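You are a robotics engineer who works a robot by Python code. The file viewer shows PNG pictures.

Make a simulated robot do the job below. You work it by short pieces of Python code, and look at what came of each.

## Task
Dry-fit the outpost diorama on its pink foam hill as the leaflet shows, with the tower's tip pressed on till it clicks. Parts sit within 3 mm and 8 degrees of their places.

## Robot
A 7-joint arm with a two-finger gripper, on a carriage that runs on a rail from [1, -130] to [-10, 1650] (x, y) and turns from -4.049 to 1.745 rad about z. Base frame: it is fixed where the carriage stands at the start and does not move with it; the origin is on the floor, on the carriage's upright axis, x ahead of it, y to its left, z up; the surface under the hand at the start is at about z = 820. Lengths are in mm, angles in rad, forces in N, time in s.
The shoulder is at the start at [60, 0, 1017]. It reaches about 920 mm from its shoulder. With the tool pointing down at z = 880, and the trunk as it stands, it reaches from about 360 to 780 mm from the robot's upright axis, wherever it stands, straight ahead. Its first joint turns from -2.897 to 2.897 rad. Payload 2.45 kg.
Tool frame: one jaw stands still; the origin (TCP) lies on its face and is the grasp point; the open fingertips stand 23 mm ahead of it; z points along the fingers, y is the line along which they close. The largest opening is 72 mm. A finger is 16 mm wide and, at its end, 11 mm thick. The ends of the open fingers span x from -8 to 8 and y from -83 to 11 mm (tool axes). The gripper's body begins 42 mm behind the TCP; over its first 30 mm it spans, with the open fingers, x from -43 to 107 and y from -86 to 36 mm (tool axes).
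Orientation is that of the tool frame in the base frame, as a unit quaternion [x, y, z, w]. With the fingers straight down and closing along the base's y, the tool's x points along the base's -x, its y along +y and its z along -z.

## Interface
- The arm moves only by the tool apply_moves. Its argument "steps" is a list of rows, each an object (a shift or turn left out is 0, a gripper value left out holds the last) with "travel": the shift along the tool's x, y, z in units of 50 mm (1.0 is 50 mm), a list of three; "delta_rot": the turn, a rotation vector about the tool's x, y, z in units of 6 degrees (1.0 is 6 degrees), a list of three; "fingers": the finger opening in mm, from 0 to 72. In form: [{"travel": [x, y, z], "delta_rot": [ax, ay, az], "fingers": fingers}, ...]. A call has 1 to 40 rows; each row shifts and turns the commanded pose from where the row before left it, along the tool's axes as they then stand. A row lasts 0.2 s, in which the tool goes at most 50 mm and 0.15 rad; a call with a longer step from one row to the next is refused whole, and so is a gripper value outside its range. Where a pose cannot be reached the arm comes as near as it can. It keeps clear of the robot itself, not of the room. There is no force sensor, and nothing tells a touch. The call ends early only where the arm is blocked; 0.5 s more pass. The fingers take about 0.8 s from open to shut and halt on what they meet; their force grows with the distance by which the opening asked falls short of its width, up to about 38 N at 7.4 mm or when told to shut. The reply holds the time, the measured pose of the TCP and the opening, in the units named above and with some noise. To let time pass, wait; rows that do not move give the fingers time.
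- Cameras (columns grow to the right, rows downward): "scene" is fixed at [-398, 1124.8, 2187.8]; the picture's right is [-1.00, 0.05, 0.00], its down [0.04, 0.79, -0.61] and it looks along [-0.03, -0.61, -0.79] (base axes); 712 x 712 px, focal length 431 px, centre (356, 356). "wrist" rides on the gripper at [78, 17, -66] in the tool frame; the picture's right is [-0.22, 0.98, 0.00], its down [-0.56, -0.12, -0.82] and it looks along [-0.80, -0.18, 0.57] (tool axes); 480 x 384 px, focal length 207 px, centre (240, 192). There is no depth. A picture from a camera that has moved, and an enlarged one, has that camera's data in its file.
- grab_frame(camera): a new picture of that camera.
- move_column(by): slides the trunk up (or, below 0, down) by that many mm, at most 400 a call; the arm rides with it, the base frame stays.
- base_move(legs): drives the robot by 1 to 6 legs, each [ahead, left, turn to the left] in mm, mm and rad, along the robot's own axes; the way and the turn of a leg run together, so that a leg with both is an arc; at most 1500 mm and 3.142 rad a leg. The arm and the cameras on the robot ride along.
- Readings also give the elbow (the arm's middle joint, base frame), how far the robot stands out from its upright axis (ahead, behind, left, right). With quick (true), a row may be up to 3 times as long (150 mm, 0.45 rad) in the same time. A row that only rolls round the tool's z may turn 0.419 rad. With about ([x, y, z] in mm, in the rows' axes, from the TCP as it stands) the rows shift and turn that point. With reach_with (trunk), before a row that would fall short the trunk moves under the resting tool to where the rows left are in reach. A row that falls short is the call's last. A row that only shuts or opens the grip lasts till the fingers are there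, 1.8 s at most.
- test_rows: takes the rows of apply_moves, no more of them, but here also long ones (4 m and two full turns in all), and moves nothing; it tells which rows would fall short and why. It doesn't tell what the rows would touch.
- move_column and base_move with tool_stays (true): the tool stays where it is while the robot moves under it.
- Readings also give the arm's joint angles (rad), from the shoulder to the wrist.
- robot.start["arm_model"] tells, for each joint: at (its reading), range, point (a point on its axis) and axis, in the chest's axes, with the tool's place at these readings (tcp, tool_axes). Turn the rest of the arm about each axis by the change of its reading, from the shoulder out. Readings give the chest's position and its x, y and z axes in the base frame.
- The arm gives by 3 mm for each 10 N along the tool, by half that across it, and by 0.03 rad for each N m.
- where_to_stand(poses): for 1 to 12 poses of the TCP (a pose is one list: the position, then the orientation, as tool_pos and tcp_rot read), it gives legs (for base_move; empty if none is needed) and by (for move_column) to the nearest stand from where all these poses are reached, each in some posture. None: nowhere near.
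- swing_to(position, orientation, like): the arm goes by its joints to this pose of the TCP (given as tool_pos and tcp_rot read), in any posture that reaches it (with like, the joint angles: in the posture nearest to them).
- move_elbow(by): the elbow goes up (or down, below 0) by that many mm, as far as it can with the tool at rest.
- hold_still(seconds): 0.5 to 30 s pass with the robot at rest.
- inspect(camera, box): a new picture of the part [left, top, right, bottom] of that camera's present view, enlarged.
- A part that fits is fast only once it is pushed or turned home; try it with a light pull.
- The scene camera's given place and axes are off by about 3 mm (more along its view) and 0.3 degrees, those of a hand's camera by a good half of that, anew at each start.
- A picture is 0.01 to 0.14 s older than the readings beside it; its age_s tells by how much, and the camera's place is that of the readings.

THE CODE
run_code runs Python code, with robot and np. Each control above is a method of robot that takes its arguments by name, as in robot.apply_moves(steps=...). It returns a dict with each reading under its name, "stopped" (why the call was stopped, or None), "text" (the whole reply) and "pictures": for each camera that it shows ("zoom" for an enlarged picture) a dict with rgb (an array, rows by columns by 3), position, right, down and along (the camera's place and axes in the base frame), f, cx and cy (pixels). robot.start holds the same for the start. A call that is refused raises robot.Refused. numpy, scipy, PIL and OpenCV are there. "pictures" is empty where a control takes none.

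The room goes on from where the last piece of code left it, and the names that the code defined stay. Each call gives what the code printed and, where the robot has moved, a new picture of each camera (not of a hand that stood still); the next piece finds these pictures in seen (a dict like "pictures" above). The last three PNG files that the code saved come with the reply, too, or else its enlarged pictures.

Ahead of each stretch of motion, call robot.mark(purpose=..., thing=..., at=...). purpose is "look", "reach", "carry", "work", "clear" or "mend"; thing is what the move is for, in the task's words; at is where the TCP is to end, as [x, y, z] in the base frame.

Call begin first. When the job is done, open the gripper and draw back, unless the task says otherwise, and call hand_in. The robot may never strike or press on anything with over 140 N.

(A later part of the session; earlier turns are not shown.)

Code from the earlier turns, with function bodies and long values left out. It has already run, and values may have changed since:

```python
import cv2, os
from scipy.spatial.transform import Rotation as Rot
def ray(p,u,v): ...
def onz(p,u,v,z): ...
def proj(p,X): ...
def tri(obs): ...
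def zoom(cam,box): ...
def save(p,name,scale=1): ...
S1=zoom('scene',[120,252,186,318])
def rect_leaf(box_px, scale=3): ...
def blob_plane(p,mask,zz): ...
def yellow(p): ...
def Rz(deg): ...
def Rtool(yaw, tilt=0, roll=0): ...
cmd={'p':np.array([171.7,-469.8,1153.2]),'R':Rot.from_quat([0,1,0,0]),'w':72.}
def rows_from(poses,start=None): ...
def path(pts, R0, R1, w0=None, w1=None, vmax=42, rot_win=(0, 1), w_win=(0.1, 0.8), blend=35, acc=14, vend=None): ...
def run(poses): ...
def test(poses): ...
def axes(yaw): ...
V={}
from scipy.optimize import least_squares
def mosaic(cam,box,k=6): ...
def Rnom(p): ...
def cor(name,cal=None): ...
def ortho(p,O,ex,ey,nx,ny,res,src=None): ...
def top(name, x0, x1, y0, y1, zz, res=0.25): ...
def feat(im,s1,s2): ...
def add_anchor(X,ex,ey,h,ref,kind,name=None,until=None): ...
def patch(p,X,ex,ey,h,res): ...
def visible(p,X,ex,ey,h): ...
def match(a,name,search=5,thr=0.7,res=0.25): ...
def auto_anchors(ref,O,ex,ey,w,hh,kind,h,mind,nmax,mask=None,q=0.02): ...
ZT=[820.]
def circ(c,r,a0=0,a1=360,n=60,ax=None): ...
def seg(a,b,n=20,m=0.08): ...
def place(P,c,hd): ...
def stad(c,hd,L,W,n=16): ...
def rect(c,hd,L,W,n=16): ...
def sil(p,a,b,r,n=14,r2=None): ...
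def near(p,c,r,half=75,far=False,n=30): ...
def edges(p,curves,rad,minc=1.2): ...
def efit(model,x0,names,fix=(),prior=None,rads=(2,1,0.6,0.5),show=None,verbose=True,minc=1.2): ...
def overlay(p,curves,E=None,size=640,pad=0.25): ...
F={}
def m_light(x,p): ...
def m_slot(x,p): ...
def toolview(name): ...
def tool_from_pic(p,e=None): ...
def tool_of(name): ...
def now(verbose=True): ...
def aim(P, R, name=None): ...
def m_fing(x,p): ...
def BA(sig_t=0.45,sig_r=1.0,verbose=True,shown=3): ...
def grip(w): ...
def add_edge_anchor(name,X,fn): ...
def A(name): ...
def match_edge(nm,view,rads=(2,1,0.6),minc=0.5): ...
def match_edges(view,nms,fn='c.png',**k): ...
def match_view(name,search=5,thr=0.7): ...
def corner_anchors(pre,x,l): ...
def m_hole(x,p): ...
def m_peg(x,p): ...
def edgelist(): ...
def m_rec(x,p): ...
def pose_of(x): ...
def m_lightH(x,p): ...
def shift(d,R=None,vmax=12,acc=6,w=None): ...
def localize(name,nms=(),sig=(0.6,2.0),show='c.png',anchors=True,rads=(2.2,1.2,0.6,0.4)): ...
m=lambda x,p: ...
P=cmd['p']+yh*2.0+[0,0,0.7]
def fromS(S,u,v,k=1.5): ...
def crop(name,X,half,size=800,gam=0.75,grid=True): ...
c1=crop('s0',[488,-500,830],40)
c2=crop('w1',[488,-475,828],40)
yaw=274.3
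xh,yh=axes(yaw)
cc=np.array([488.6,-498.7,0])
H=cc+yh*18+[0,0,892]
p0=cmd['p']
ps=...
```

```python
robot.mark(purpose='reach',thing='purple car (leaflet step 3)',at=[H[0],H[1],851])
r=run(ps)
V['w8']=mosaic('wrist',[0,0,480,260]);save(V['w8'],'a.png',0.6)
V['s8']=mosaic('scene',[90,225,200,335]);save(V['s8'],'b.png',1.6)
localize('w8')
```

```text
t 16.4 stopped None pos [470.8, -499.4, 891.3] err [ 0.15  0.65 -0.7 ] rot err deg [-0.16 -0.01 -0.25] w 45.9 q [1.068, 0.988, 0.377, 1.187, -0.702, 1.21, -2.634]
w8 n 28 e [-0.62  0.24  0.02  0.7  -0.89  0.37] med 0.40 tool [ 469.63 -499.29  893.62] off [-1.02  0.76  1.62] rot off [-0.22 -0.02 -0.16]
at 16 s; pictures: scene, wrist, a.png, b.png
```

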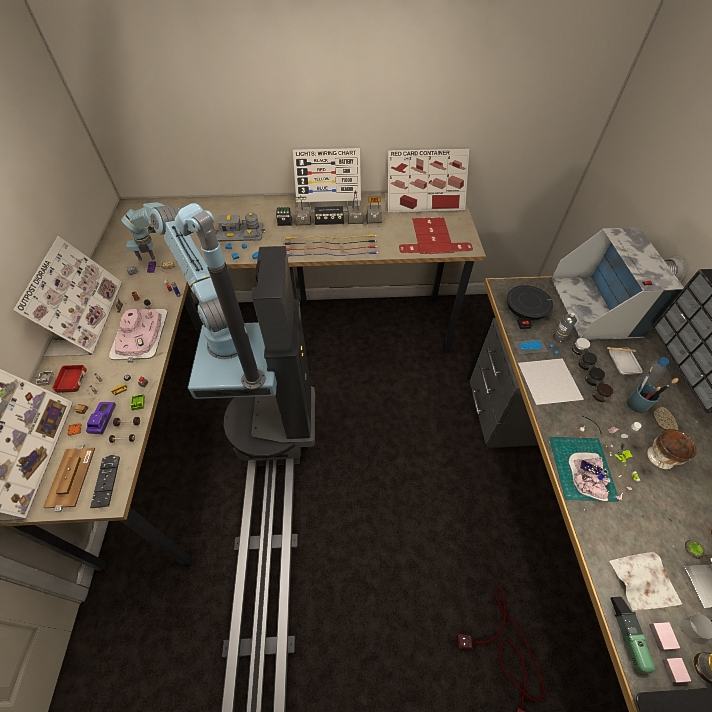

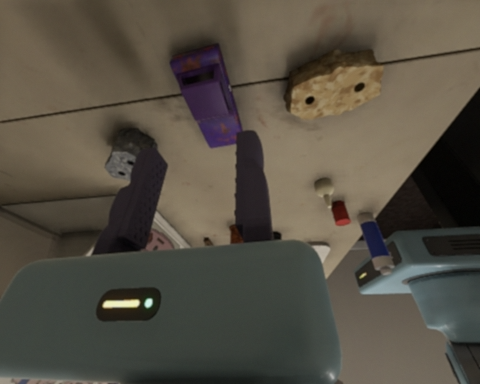

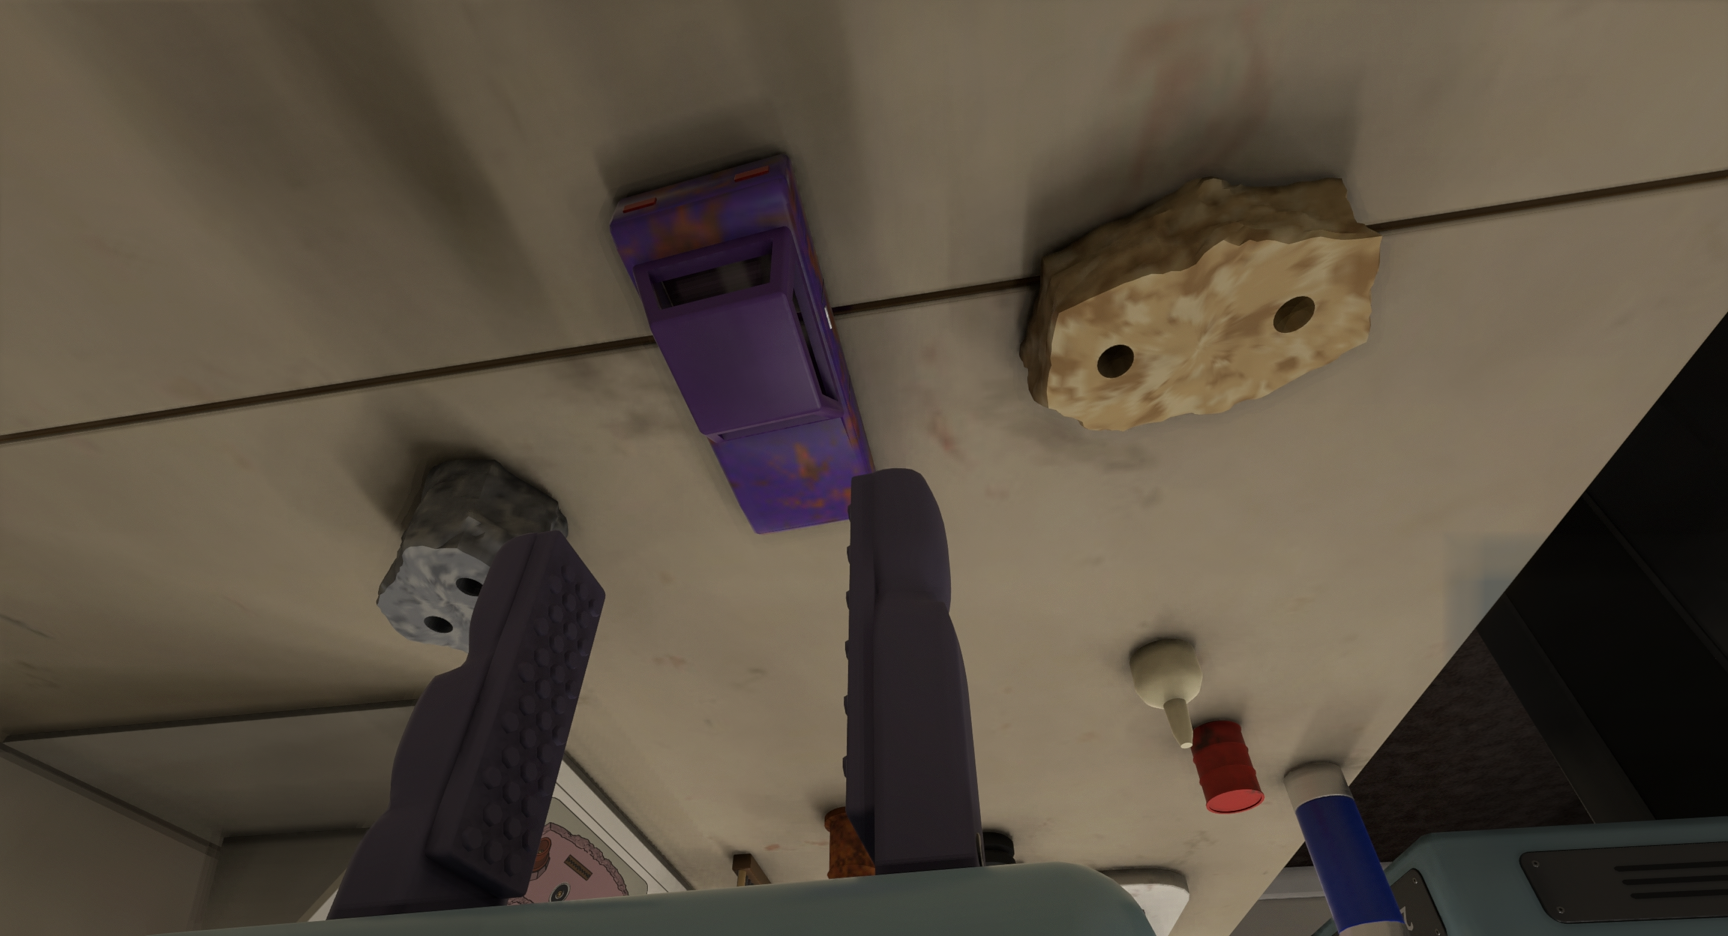

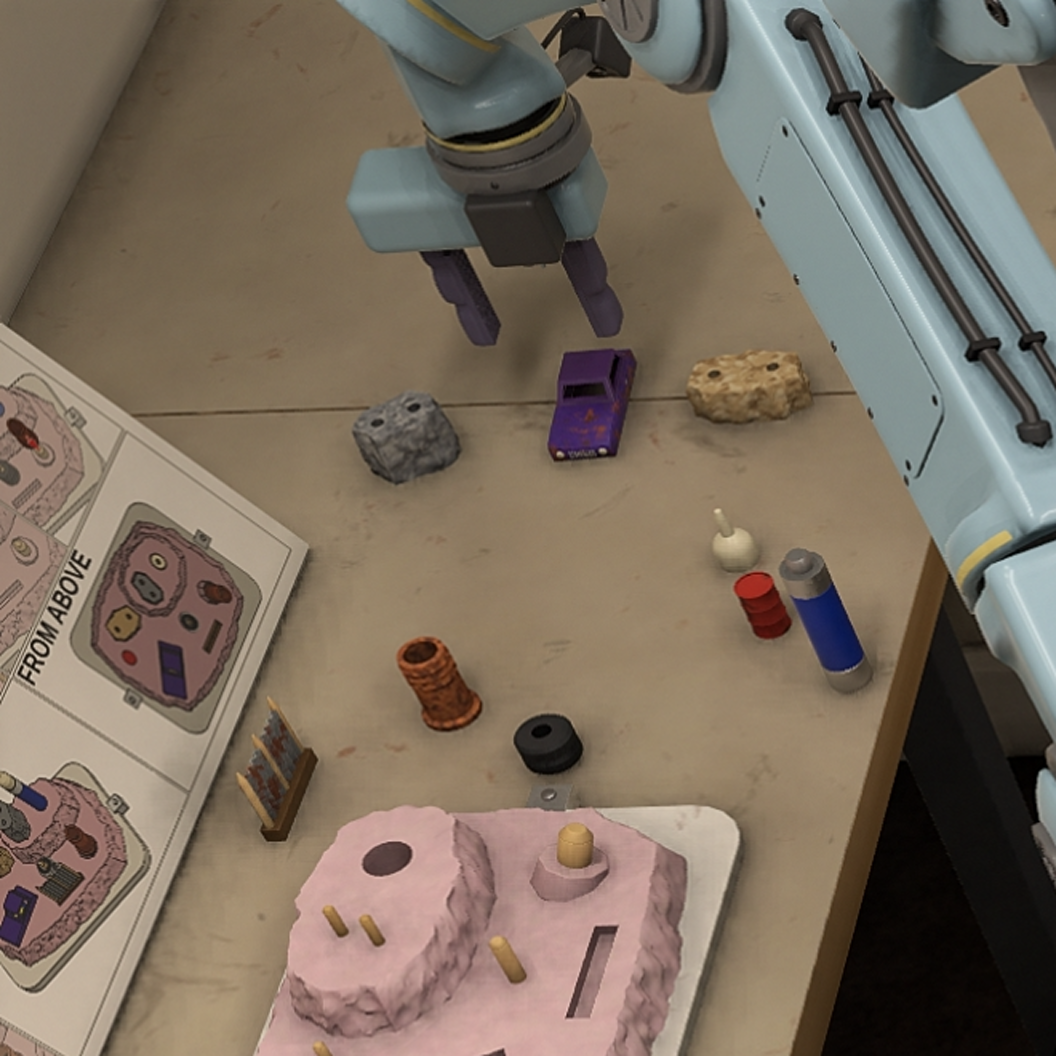

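```python
print(auto_anchors('w8',[620,-330,ZT[0]],[0,-1,0],[-1,0,0],280,300,'table',8,12,40,q=0.005))
print([match_view(n,2.5,0.65) for n in['s8','w1','w2','w0','w8']])
BA(sig_t=0.6,sig_r=1.5)
def m_car(x,p):
    c,R=pose_of(x);L,W,h=x['L']/2,x['W']/2,x['h']
    fr=seg([L,-W,0],[L,W,0]);re=seg([-L,-W,0],[-L,W,0]);le=seg([-L,W,0],[L,W,0],30);ri=seg([-L,-W,0],[L,-W,0],30)
    vert=lambda a,b,h1=6:seg([a*L,b*W,0.5],[a*L,b*W,h1],8)
    if p['cam']=='scene': o=[fr,le,vert(1,-1),vert(-1,1,9)]
    elif p['name'] in('w1',): o=[fr,le[20:],vert(1,-1)]
    else: o=[re,le[:22],vert(-1,-1,9)]
    return [R.apply(q)+c for q in o]
F['car']=efit(m_car,dict(x=488,y=-497.7,z=ZT[0],hd=94.5,L=70,W=30.5,h=11),['s8','w8','w1'],fix=['z','h'],rads=(1.5,1,0.6,0.4),show='a.png')
c1=crop('s8',[488,-500,830],42,900);c2=crop('w8',[488,-505,830],42,900)
save(np.hstack([c1['rgb'],c2['rgb']]),'b.png')
```

```text
28
[72, 46, 57, 28, 29]
cost 380 n 1493 scene [ 0.85 -2.63 -0.29 -0.16  1.74 -4.  ] wrist [ 1.45  0.1  -0.49 -0.22  0.37 -1.28] zt 821.32
  w7 17 med px 0.21 p90 0.38 [ 0.5  -0.87 -0.94  1.28  0.55  0.83]
  w8 38 med px 0.38 p90 0.57 [-0.34  0.17  0.05  0.44 -0.68  0.26]
  s8 72 med px 0.07 p90 0.29 
x=488.12(0.07) y=-496.95(0.03) hd=95.01(0.19) L=69.11(0.06) W=29.80(0.15) | n 154 med 0.61
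at 16 s; pictures: a.png, b.png
```

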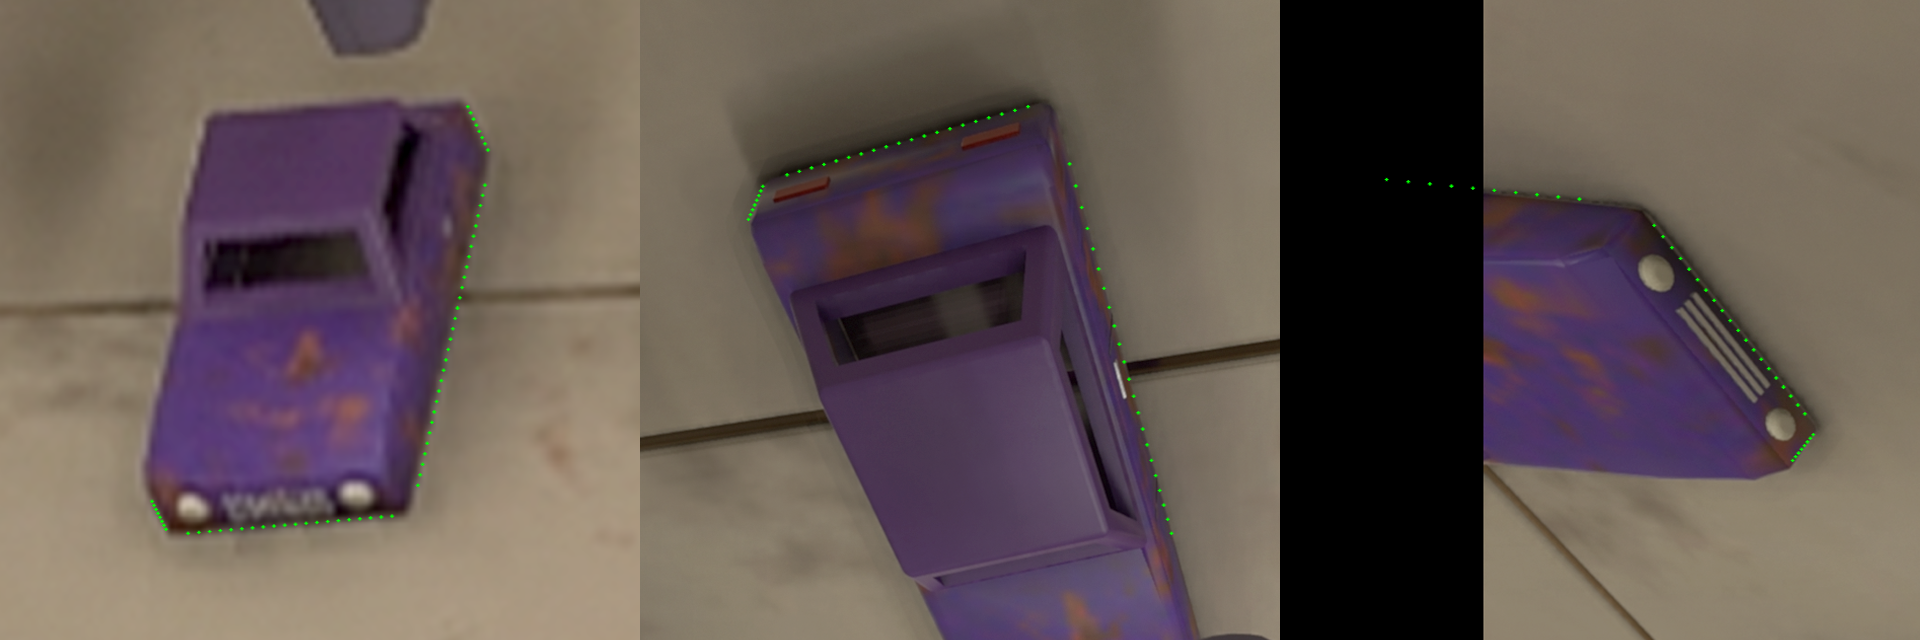

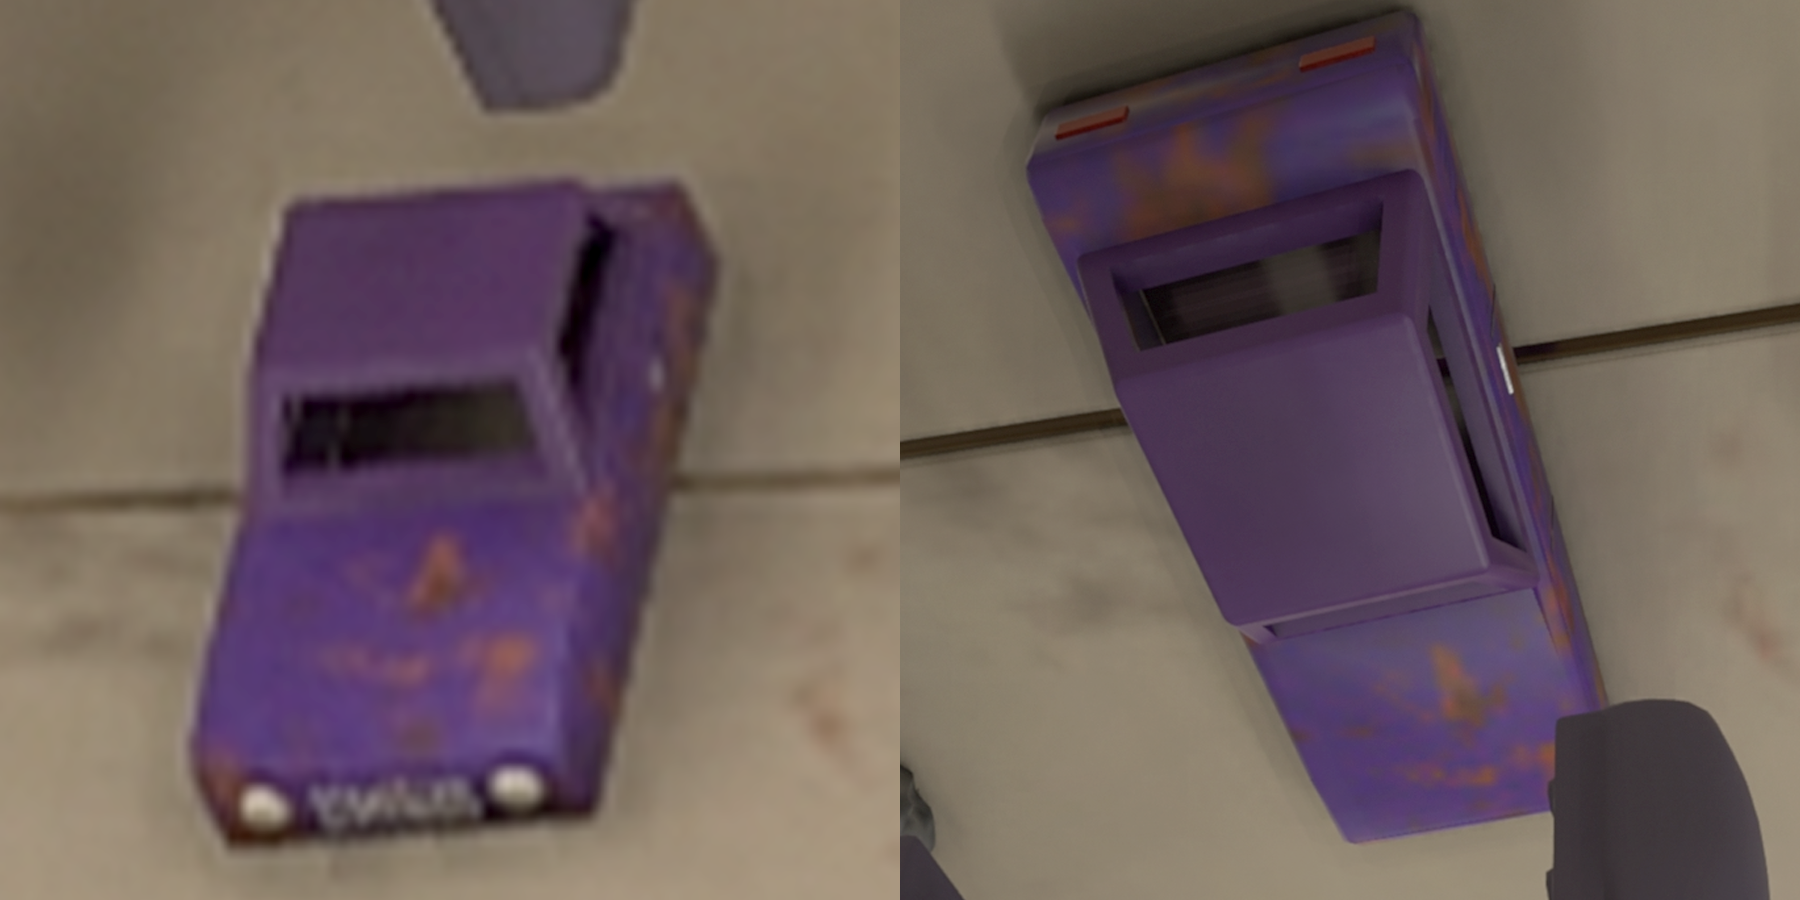

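```python
cC,RC=pose_of(F['car'])
for k,(a,b) in {'rl':((577,182),(508,317)),'rr':((290,207),(215,385)),'fl':((525,348),(588,567)),'fr':((258,370),(326,624)),'cab_fl':((583,497),(637,585)),'handle':((656,373),(606,370)),'rear_top_l':((680,183),(512,85))}.items():
    X,e=tri([(c1,*a),(c2,*b)]);print(k,RC.inv().apply(X-cC),np.array(e))
def m_roof(x,p):
    c,R=pose_of(x);a,b,w,h=x['a'],x['b'],x['w'],x['hr']
    o=[seg([a,-w,h],[a,w,h]),seg([b,-w,h],[b,w,h]),seg([a,w,h],[b,w,h]),seg([a,-w,h],[b,-w,h])]
    return [R.apply(q)+c for q in o]
RF=efit(m_roof,dict(F['car'],a=-21.5,b=0.5,w=11.7,hr=23),['s8','w8'],fix=list(F['car']),rads=(1.2,0.8,0.5),show='a.png',minc=0.4)
```

```text
rl [-22.54  11.57  19.55] [0.06 0.06]
rr [-22.66 -11.55  19.29] [0.04 0.04]
fl [-1.48 11.04 19.64] [0.44 0.44]
fr [ -1.71 -11.25  19.71] [0.42 0.42]
cab_fl [ 6.88 13.24 10.68] [0.01 0.01]
handle [-11.35  15.48   8.19] [0.09 0.09]
rear_top_l [-33.35  14.9   10.07] [0.13 0.13]
a=-20.71(0.08) b=0.08(0.07) w=12.10(0.05) hr=21.22(0.08) | n 146 med 0.46
at 16 s; pictures: a.png
```

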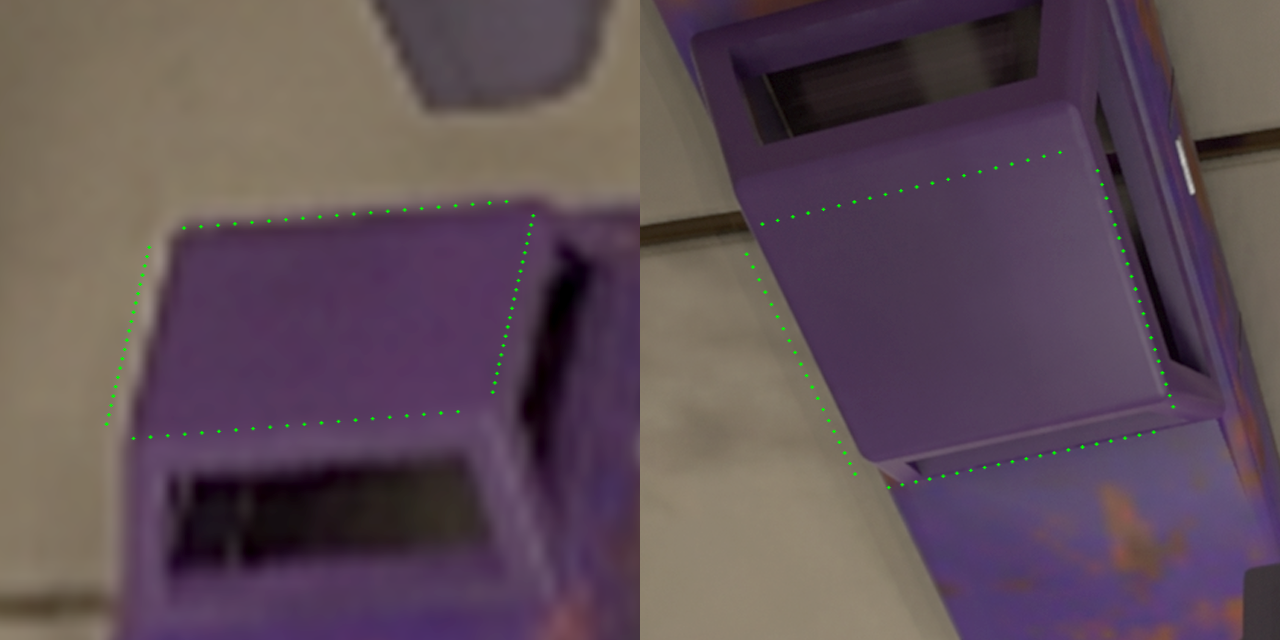

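```python
RF=efit(m_roof,dict(F['car'],a=-22.6,b=-1.5,w=11.5,hr=19.6),['s8','w8'],fix=list(F['car']),rads=(0.6,0.4),minc=0.4)
yaw=F['car']['hd']+180;xh,yh=axes(yaw)
G=np.array([F['car']['x'],F['car']['y'],ZT[0]+5.2+23])+yh*(15+1.6)
P,R=aim(G,Rtool(yaw),'w8');print(G,P)
robot.mark(purpose='reach',thing='purple car (leaflet step 3)',at=G.tolist())
r=run(path([cmd['p'],P+[0,0,22],P],cmd['R'],R,vmax=20,acc=8,blend=10))
V['w9']=mosaic('wrist',[0,0,480,260]);save(V['w9'],'a.png',0.6)
localize('w9')
p,R=tool_of('w9');print(R.inv().apply(cC-p))
```

```text
a=-23.00(0.05) b=-1.04(0.07) w=11.73(0.03) hr=19.54(0.07) | n 164 med 0.24
[ 471.58 -498.4   849.52] [ 472.32 -499.07  847.89]
t 17.7 stopped None pos [474.7, -499.9, 847.1] err [ 2.38 -0.83 -0.79] rot err deg [-0.07 -0.   -0.23] w 45.9 q [1.063, 1.056, 0.37, 1.194, -0.698, 1.127, -2.606]
w9 n 28 e [ 1.18  0.57  0.23  1.27  0.28 -1.36] med 0.57 tool [ 472.02 -498.44  848.06] off [-0.3   0.63  0.17] rot off [-0.14 -0.01 -0.18]
[ -0.03 -16.16  26.75]
at 18 s; pictures: scene, wrist, a.png
```

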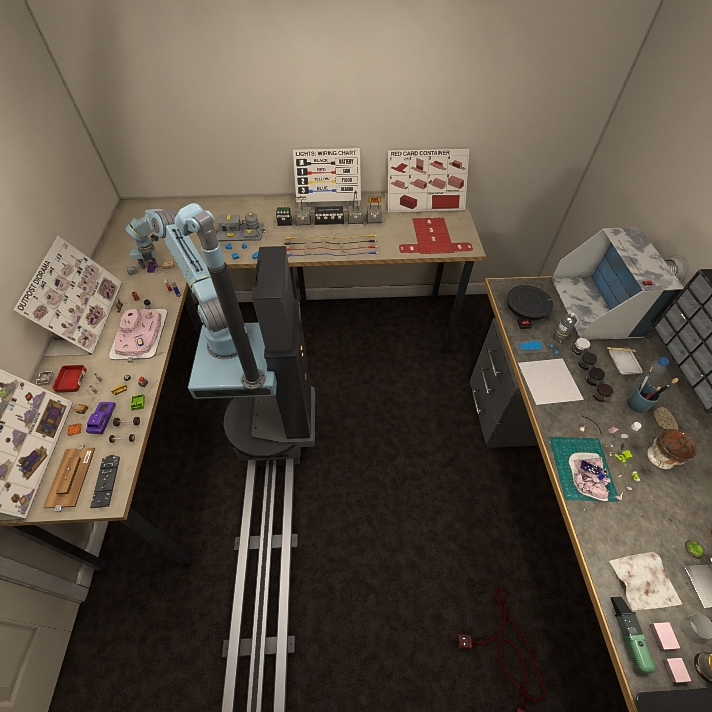

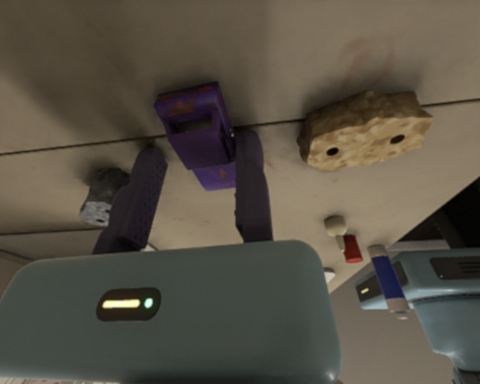

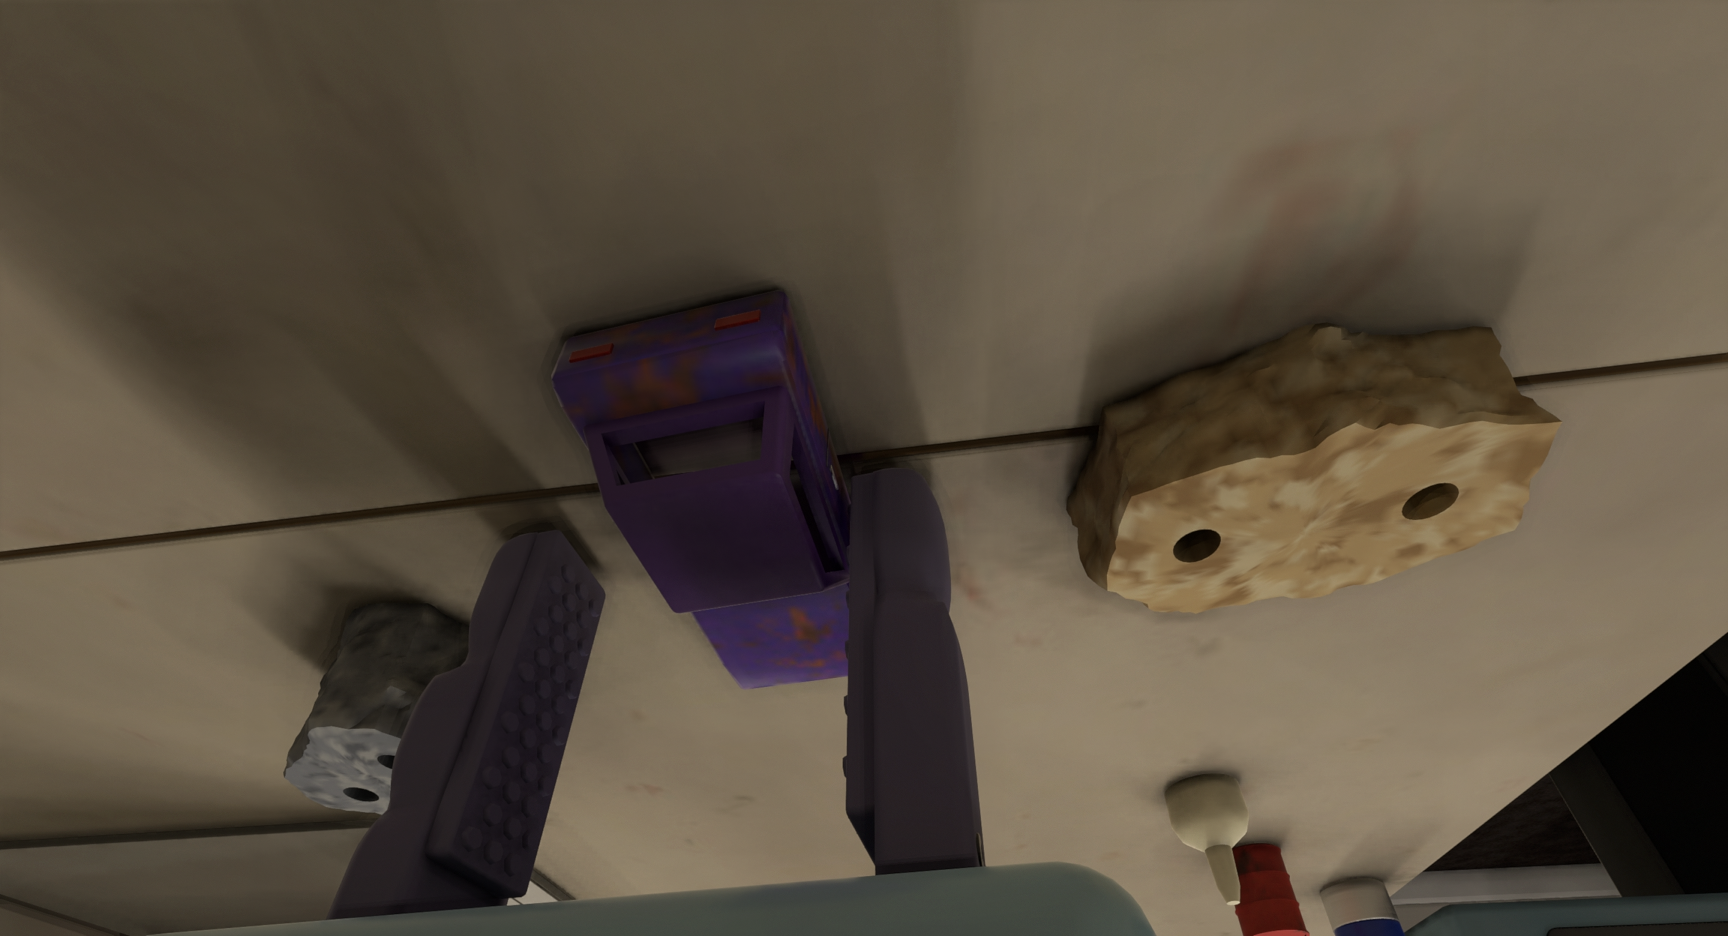

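```python
grip(26.5)
def upd_rec():
    F['rec'].update(z=849.9,d=5.8,d2=5.8);F['rec']=efit(m_rec,F['rec'],['s0','w3'],rads=(0.7,0.5,0.4),minc=0.4)
upd_rec();C=F['rec'];yaw=C['hd']+180;xh,yh=axes(yaw)
H=np.array([C['x'],C['y'],855.5+26.75])+yh*14.8
robot.mark(purpose='carry',thing='purple car (leaflet step 3)',at=[H[0],H[1],873.5])
p0=cmd['p']
ps=path([p0,[p0[0],p0[1],940],[H[0],H[1],940],H],cmd['R'],Rtool(yaw),blend=[55,32],rot_win=(0.12,0.88))
print(len(ps));r=run(ps)
V['w10']=mosaic('wrist',[0,0,400,230]);V['s10']=mosaic('scene',[100,280,200,380])
localize('w10',['bhole','tanA','tanB','slot0','slot1'])
def m_carH(x,p):
    c,R=pose_of(x);L,W=69.1/2,29.8/2;a,b,w,h=RF['a'],RF['b'],RF['w'],RF['hr']
    fr=seg([L,-W,0],[L,W,0]);re=seg([-L,-W,0],[-L,W,0]);le=seg([-L,W,0],[L,W,0],30)
    vert=lambda a,b,h1=6:seg([a*L,b*W,0.5],[a*L,b*W,h1],8)
    roof=[seg([a,-w,h],[a,w,h]),seg([b,-w,h],[b,w,h]),seg([a,w,h],[b,w,h]),seg([a,-w,h],[b,-w,h])]
    o=[fr,le[20:],vert(1,-1),roof[1]] if p['cam']=='scene' else [re,le[:9],vert(-1,-1,9)]+roof
    return [R.apply(q)+c for q in o]
p,R=tool_of('w10');c=p+R.apply([0,-14.8,26.75]);print(c)
x=efit(m_carH,dict(x=c[0],y=c[1],z=c[2],hd=114.3,rx=0,ry=0),['w10','s10'],prior={'rx':1,'ry':1},rads=(1,0.6,0.4),show='b.png',minc=0.4)
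print(R.inv().apply(pose_of(x)[0]-p))
```

```text
grip 29.5 None t 18.8
x=410.87(0.07) y=-16.80(0.08) z=849.85(0.12) hd=114.35(0.12) L=72.14(0.23) W=32.21(0.08) d=5.78(0.19) ox=0.04(0.16) oy=0.02(0.07) L2=40.83(0.30) W2=21.15(0.09) d2=5.78(0.28) | n 236 med 0.20
18
t 22.9 stopped None pos [397.1, -22.0, 883.5] err [-0.29  0.9   1.25] rot err deg [-0.19 -0.29 -0.27] w 29.5 q [0.412, 0.485, 0.417, 2.412, -0.714, 0.387, -1.541]
w10 n 22 e [ 0.23 -1.14 -0.3   0.11  1.7   0.07] med 0.44 tool [395.93 -22.75 883.46] off [-1.47  0.15  1.21] rot off [-0.12 -0.25 -0.2 ]
[409.55 -16.75 856.76]
x=409.45(0.09) y=-17.39(0.11) z=857.43(0.15) hd=113.50(0.19) rx=-0.63(0.29) ry=-2.05(0.35) | n 181 med 1.01
[  0.54 -14.45  26.08]
at 23 s; pictures: scene, wrist, c.png, b.png
```

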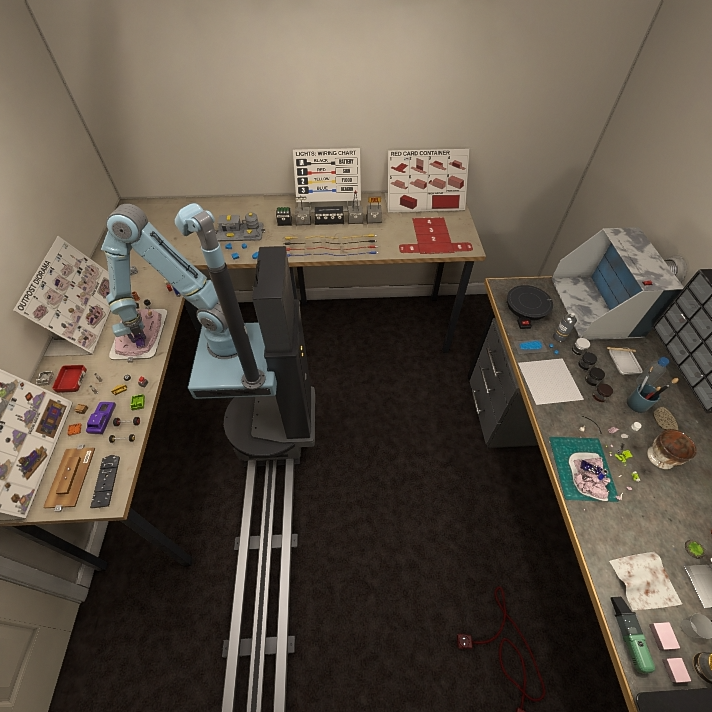

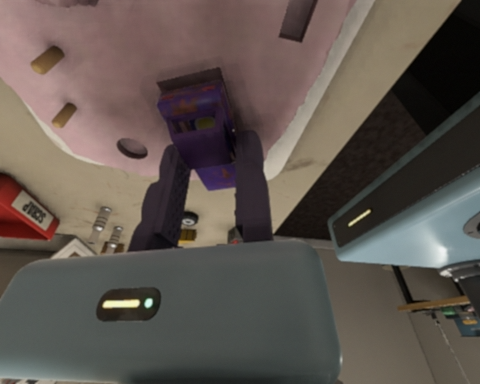

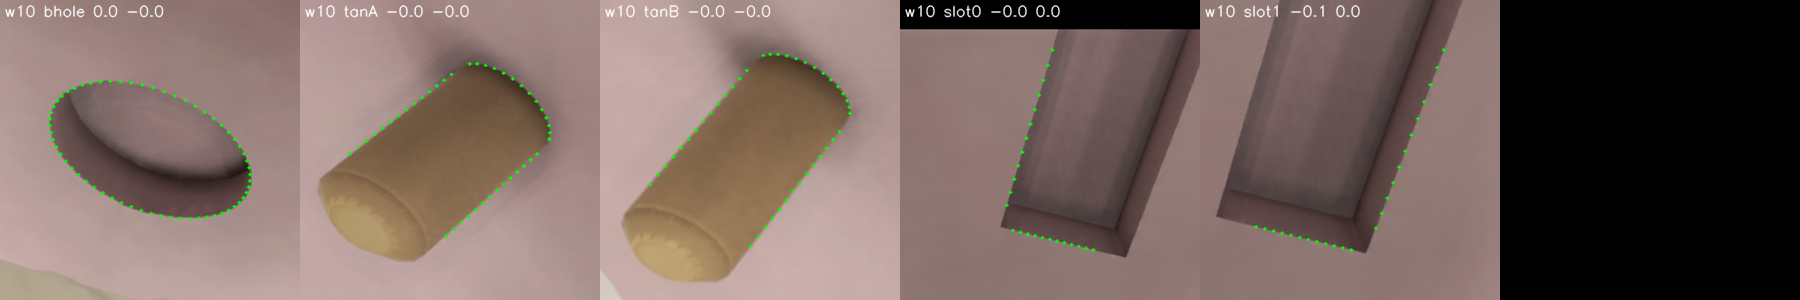

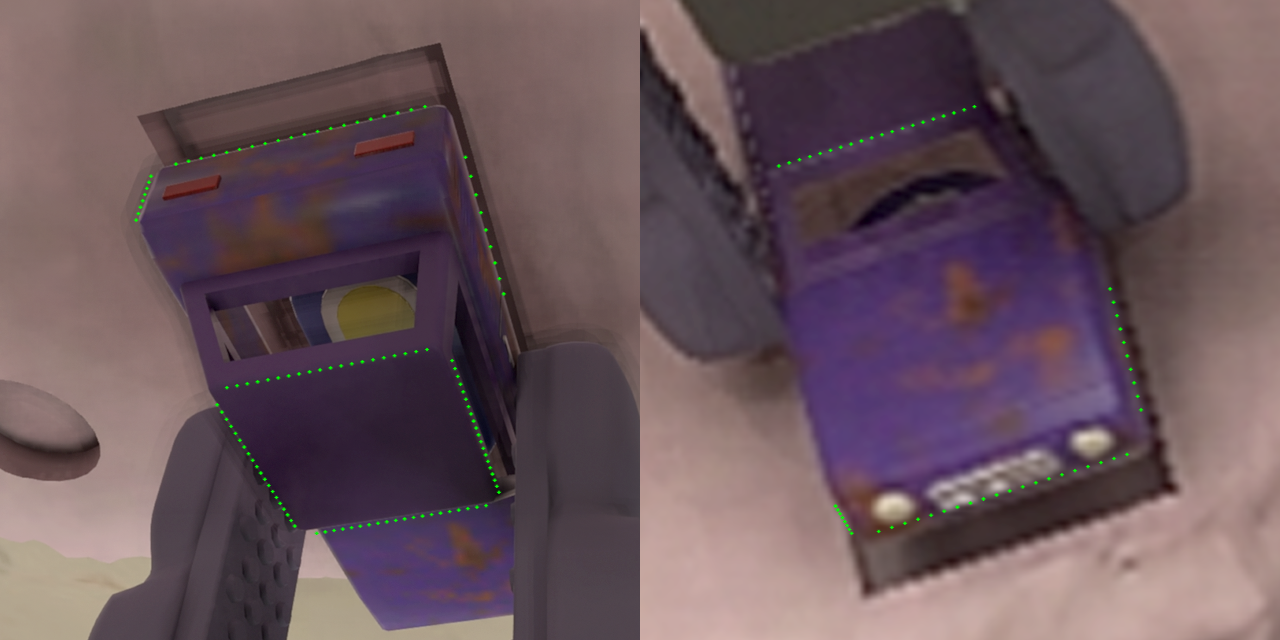

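```python
def track(n0,n1,pts,h=22,s=30,show='c.png'):
    # image shift of tool-frame points between two wrist views
    a,b=toolview(n0),toolview(n1);out=[];ims=[]
    for X in pts:
        u=proj(a,X);v=proj(b,X)
        T=cv2.getRectSubPix(a['rgb'],(2*h+1,2*h+1),(u[0]-.5,u[1]-.5));I=cv2.getRectSubPix(b['rgb'],(2*(h+s)+1,2*(h+s)+1),(v[0]-.5,v[1]-.5))
        f_=lambda im:np.dstack([(lambda g:cv2.GaussianBlur(g,(0,0),1)-cv2.GaussianBlur(g,(0,0),6))(np.log(im[...,c].astype(np.float32)+8)) for c in range(3)])
        C_=cv2.matchTemplate(f_(I),f_(T),cv2.TM_CCOEFF_NORMED);j,i=np.unravel_index(C_[1:-1,1:-1].argmax(),(2*s-1,2*s-1));j+=1;i+=1
        o=np.array([i+(C_[j,i-1]-C_[j,i+1])/(2*(C_[j,i-1]-2*C_[j,i]+C_[j,i+1])),j+(C_[j-1,i]-C_[j+1,i])/(2*(C_[j-1,i]-2*C_[j,i]+C_[j+1,i]))])-s
        out.append((v+o,C_[j,i]));ims.append(np.vstack([cv2.resize(T,(200,200)),cv2.resize(cv2.getRectSubPix(b['rgb'],(2*h+1,2*h+1),tuple(v+o-.5)),(200,200))]))
    if show: save((255*(np.hstack(ims)/255.)**.6).astype(np.uint8),show)
    return out
def inhand(n0,n1,pts,c0,prior=(1,3,0.5,2,2,3),thr=0.5,**k):
    pts=np.array(pts);o=track(n0,n1,pts,**k);b=toolview(n1);ok=np.array([q[1]>thr for q in o]);uv=np.array([q[0] for q in o])
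    f_=lambda x:np.r_[((proj(b,Rot.from_rotvec(np.radians(x[3:])).apply(pts-c0)+c0+x[:3])-uv)[ok]/0.7).ravel(),x/prior]
    s=least_squares(f_,np.zeros(6),loss='cauchy',f_scale=2);sd=np.sqrt(np.diag(np.linalg.inv(s.jac.T@s.jac)))
    print('ncc',np.array([q[1] for q in o]),'shift/turn',s.x,'sd',sd,'res',s.fun[:-6])
    return s.x
p,R=tool_of('w9');loc=np.array([[-34.6,11,5.5],[-34.6,-11,5.5],[-34.6,5,5.5],[-31,-5,10.7],[-23,11.5,19.5],[-23,-11.5,19],[-1,-11.7,19.5],[-1,11.5,19.5],[18,4,10.7],[-11.35,15.3,8.2],[33,-14.5,9]])
pts=R.inv().apply(RC.apply(loc)+cC-p);c0=R.inv().apply(cC-p)
d=inhand('w9','w10',pts,c0)
p,R=tool_of('w10');print(p+R.apply(c0+d[:3]))
```

```text
ncc [0.91 0.97 0.85 0.53 0.28 0.53 0.43 0.86 0.93 0.62 0.72] shift/turn [-0.01  1.53  0.04 -0.23  0.05 -0.01] sd [0.1  0.06 0.11 0.22 0.13 0.07] res [-0.56  0.12  0.45 -0.4  -1.21  0.09  0.13 -0.61 11.1  39.47  2.27  0.08 -0.56 -0.16  0.13  3.97 -0.08 -0.04]
[409.37 -16.78 856.72]
at 23 s; pictures: none, as the robot has not moved
```

```python
car_t=c0+d[:3]
p0=cmd['p'];r=run([(p0+[0.9,0,-1.8],cmd['R']),(p0+[1.3,0,-4.2],cmd['R']),(p0+[1.3,0,-5.5],cmd['R'])])
V['w11']=mosaic('wrist',[0,0,400,230])
localize('w11',['bhole','tanA','tanB','slot0','slot1'],show=None)
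p,R=tool_of('w11');print(p+R.apply(car_t));save(crop('w11',p+R.apply(car_t),50,900),'a.png')
```

```text
t 23.7 stopped None pos [399.4, -21.9, 877.3] err [0.71 1.   0.55] rot err deg [-0.03 -0.25 -0.27] w 29.5 q [0.396, 0.501, 0.396, 2.409, -0.726, 0.37, -1.524]
w11 n 19 e [-0.01 -0.82  0.24 -0.71  0.17  0.08] med 0.27 tool [397.85 -23.21 877.36] off [-0.84 -0.31  0.61] rot off [-0.08 -0.24 -0.12]
[411.28 -17.2  850.62]
at 24 s; pictures: scene, wrist, a.png
```

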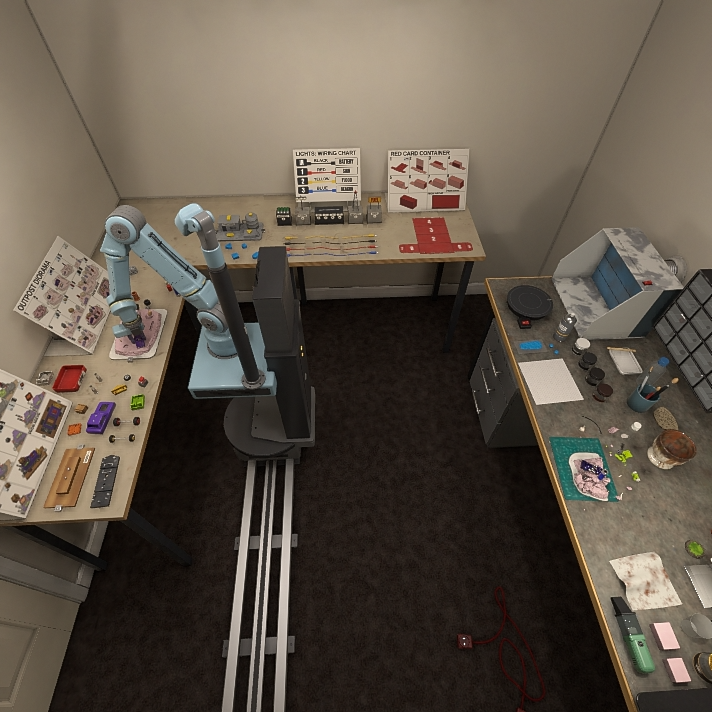

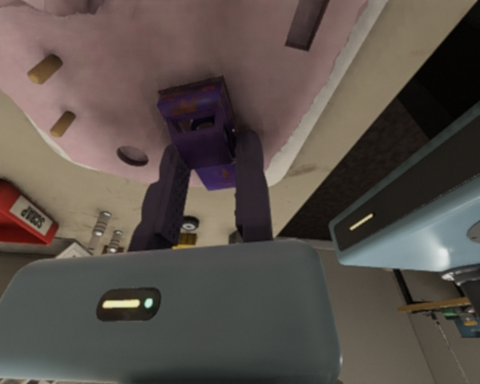

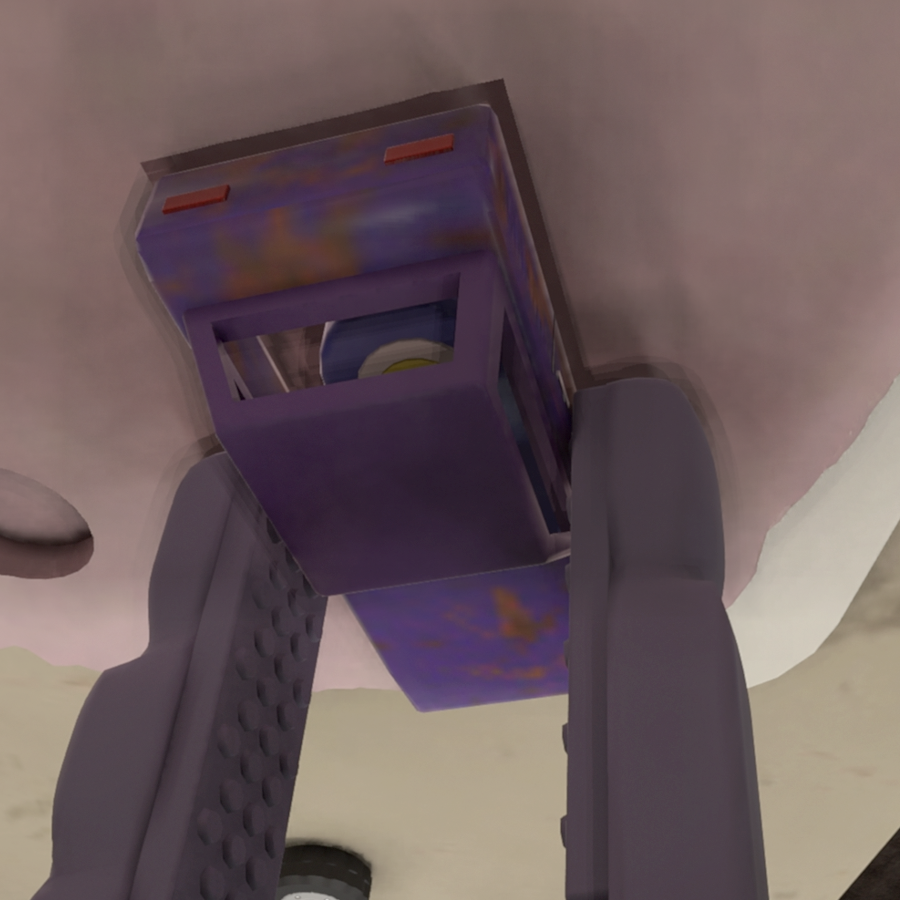

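```python
def release(w,side=1.8,up=3.0):
    y=cmd['R'].apply([0,1,0]);zt=cmd['R'].apply([0,0,-1]);P=cmd['p'].copy();R=cmd['R']
    return run([(P,R,w),(P+y*side*0.6,R,w),(P+y*side+zt*up*0.25,R,w),(P+y*side+zt*up,R,w)])
p0=cmd['p'];r=run([(p0+[-0.35,0.4,-1.0],cmd['R']),(p0+[-0.35,0.4,-3.0],cmd['R']),(p0+[-0.35,0.4,-3.9],cmd['R'])])
robot.mark(purpose='clear',thing='purple car (leaflet step 3)',at=(cmd['p']+[0,0,3]).tolist())
release(36)
V['w12']=mosaic('wrist',[0,0,400,230]);V['s12']=mosaic('scene',[100,280,200,380])
localize('w12',['bhole','tanA','tanB','slot0','slot1'],show=None)
def m_roofH(x,p): return m_roof(dict(RF,**x),p)
x=efit(m_roofH,dict(x=410.9,y=-16.8,z=844,hd=114.3),['w12','s12'],rads=(1,0.6,0.4),show='b.png',minc=0.4)
save(np.hstack([crop(n,[411,-17,850],50,900)['rgb'] for n in['w12','s12']]),'a.png')
```

```text
t 24.5 stopped None pos [398.4, -23.1, 872.6] err [ 0.06 -0.6  -0.25] rot err deg [-0.03 -0.25 -0.27] w 29.5 q [0.38, 0.51, 0.377, 2.414, -0.737, 0.351, -1.504]
t 25.9 stopped None pos [398.3, -24.4, 875.0] err [ 1.6  -1.16 -0.85] rot err deg [-0.19 -0.29 -0.27] w 36.4 q [0.391, 0.503, 0.386, 2.416, -0.731, 0.358, -1.515]
w12 n 16 e [-0.02  0.44 -0.13  0.87 -1.24 -0.16] med 0.22 tool [395.64 -24.18 875.56] off [-1.06 -0.94 -0.29] rot off [-0.11 -0.23 -0.12]
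x=410.83(0.10) y=-17.03(0.11) z=844.24(0.10) hd=113.93(0.42) | n 163 med 1.41
at 26 s; pictures: scene, wrist, b.png, a.png
```

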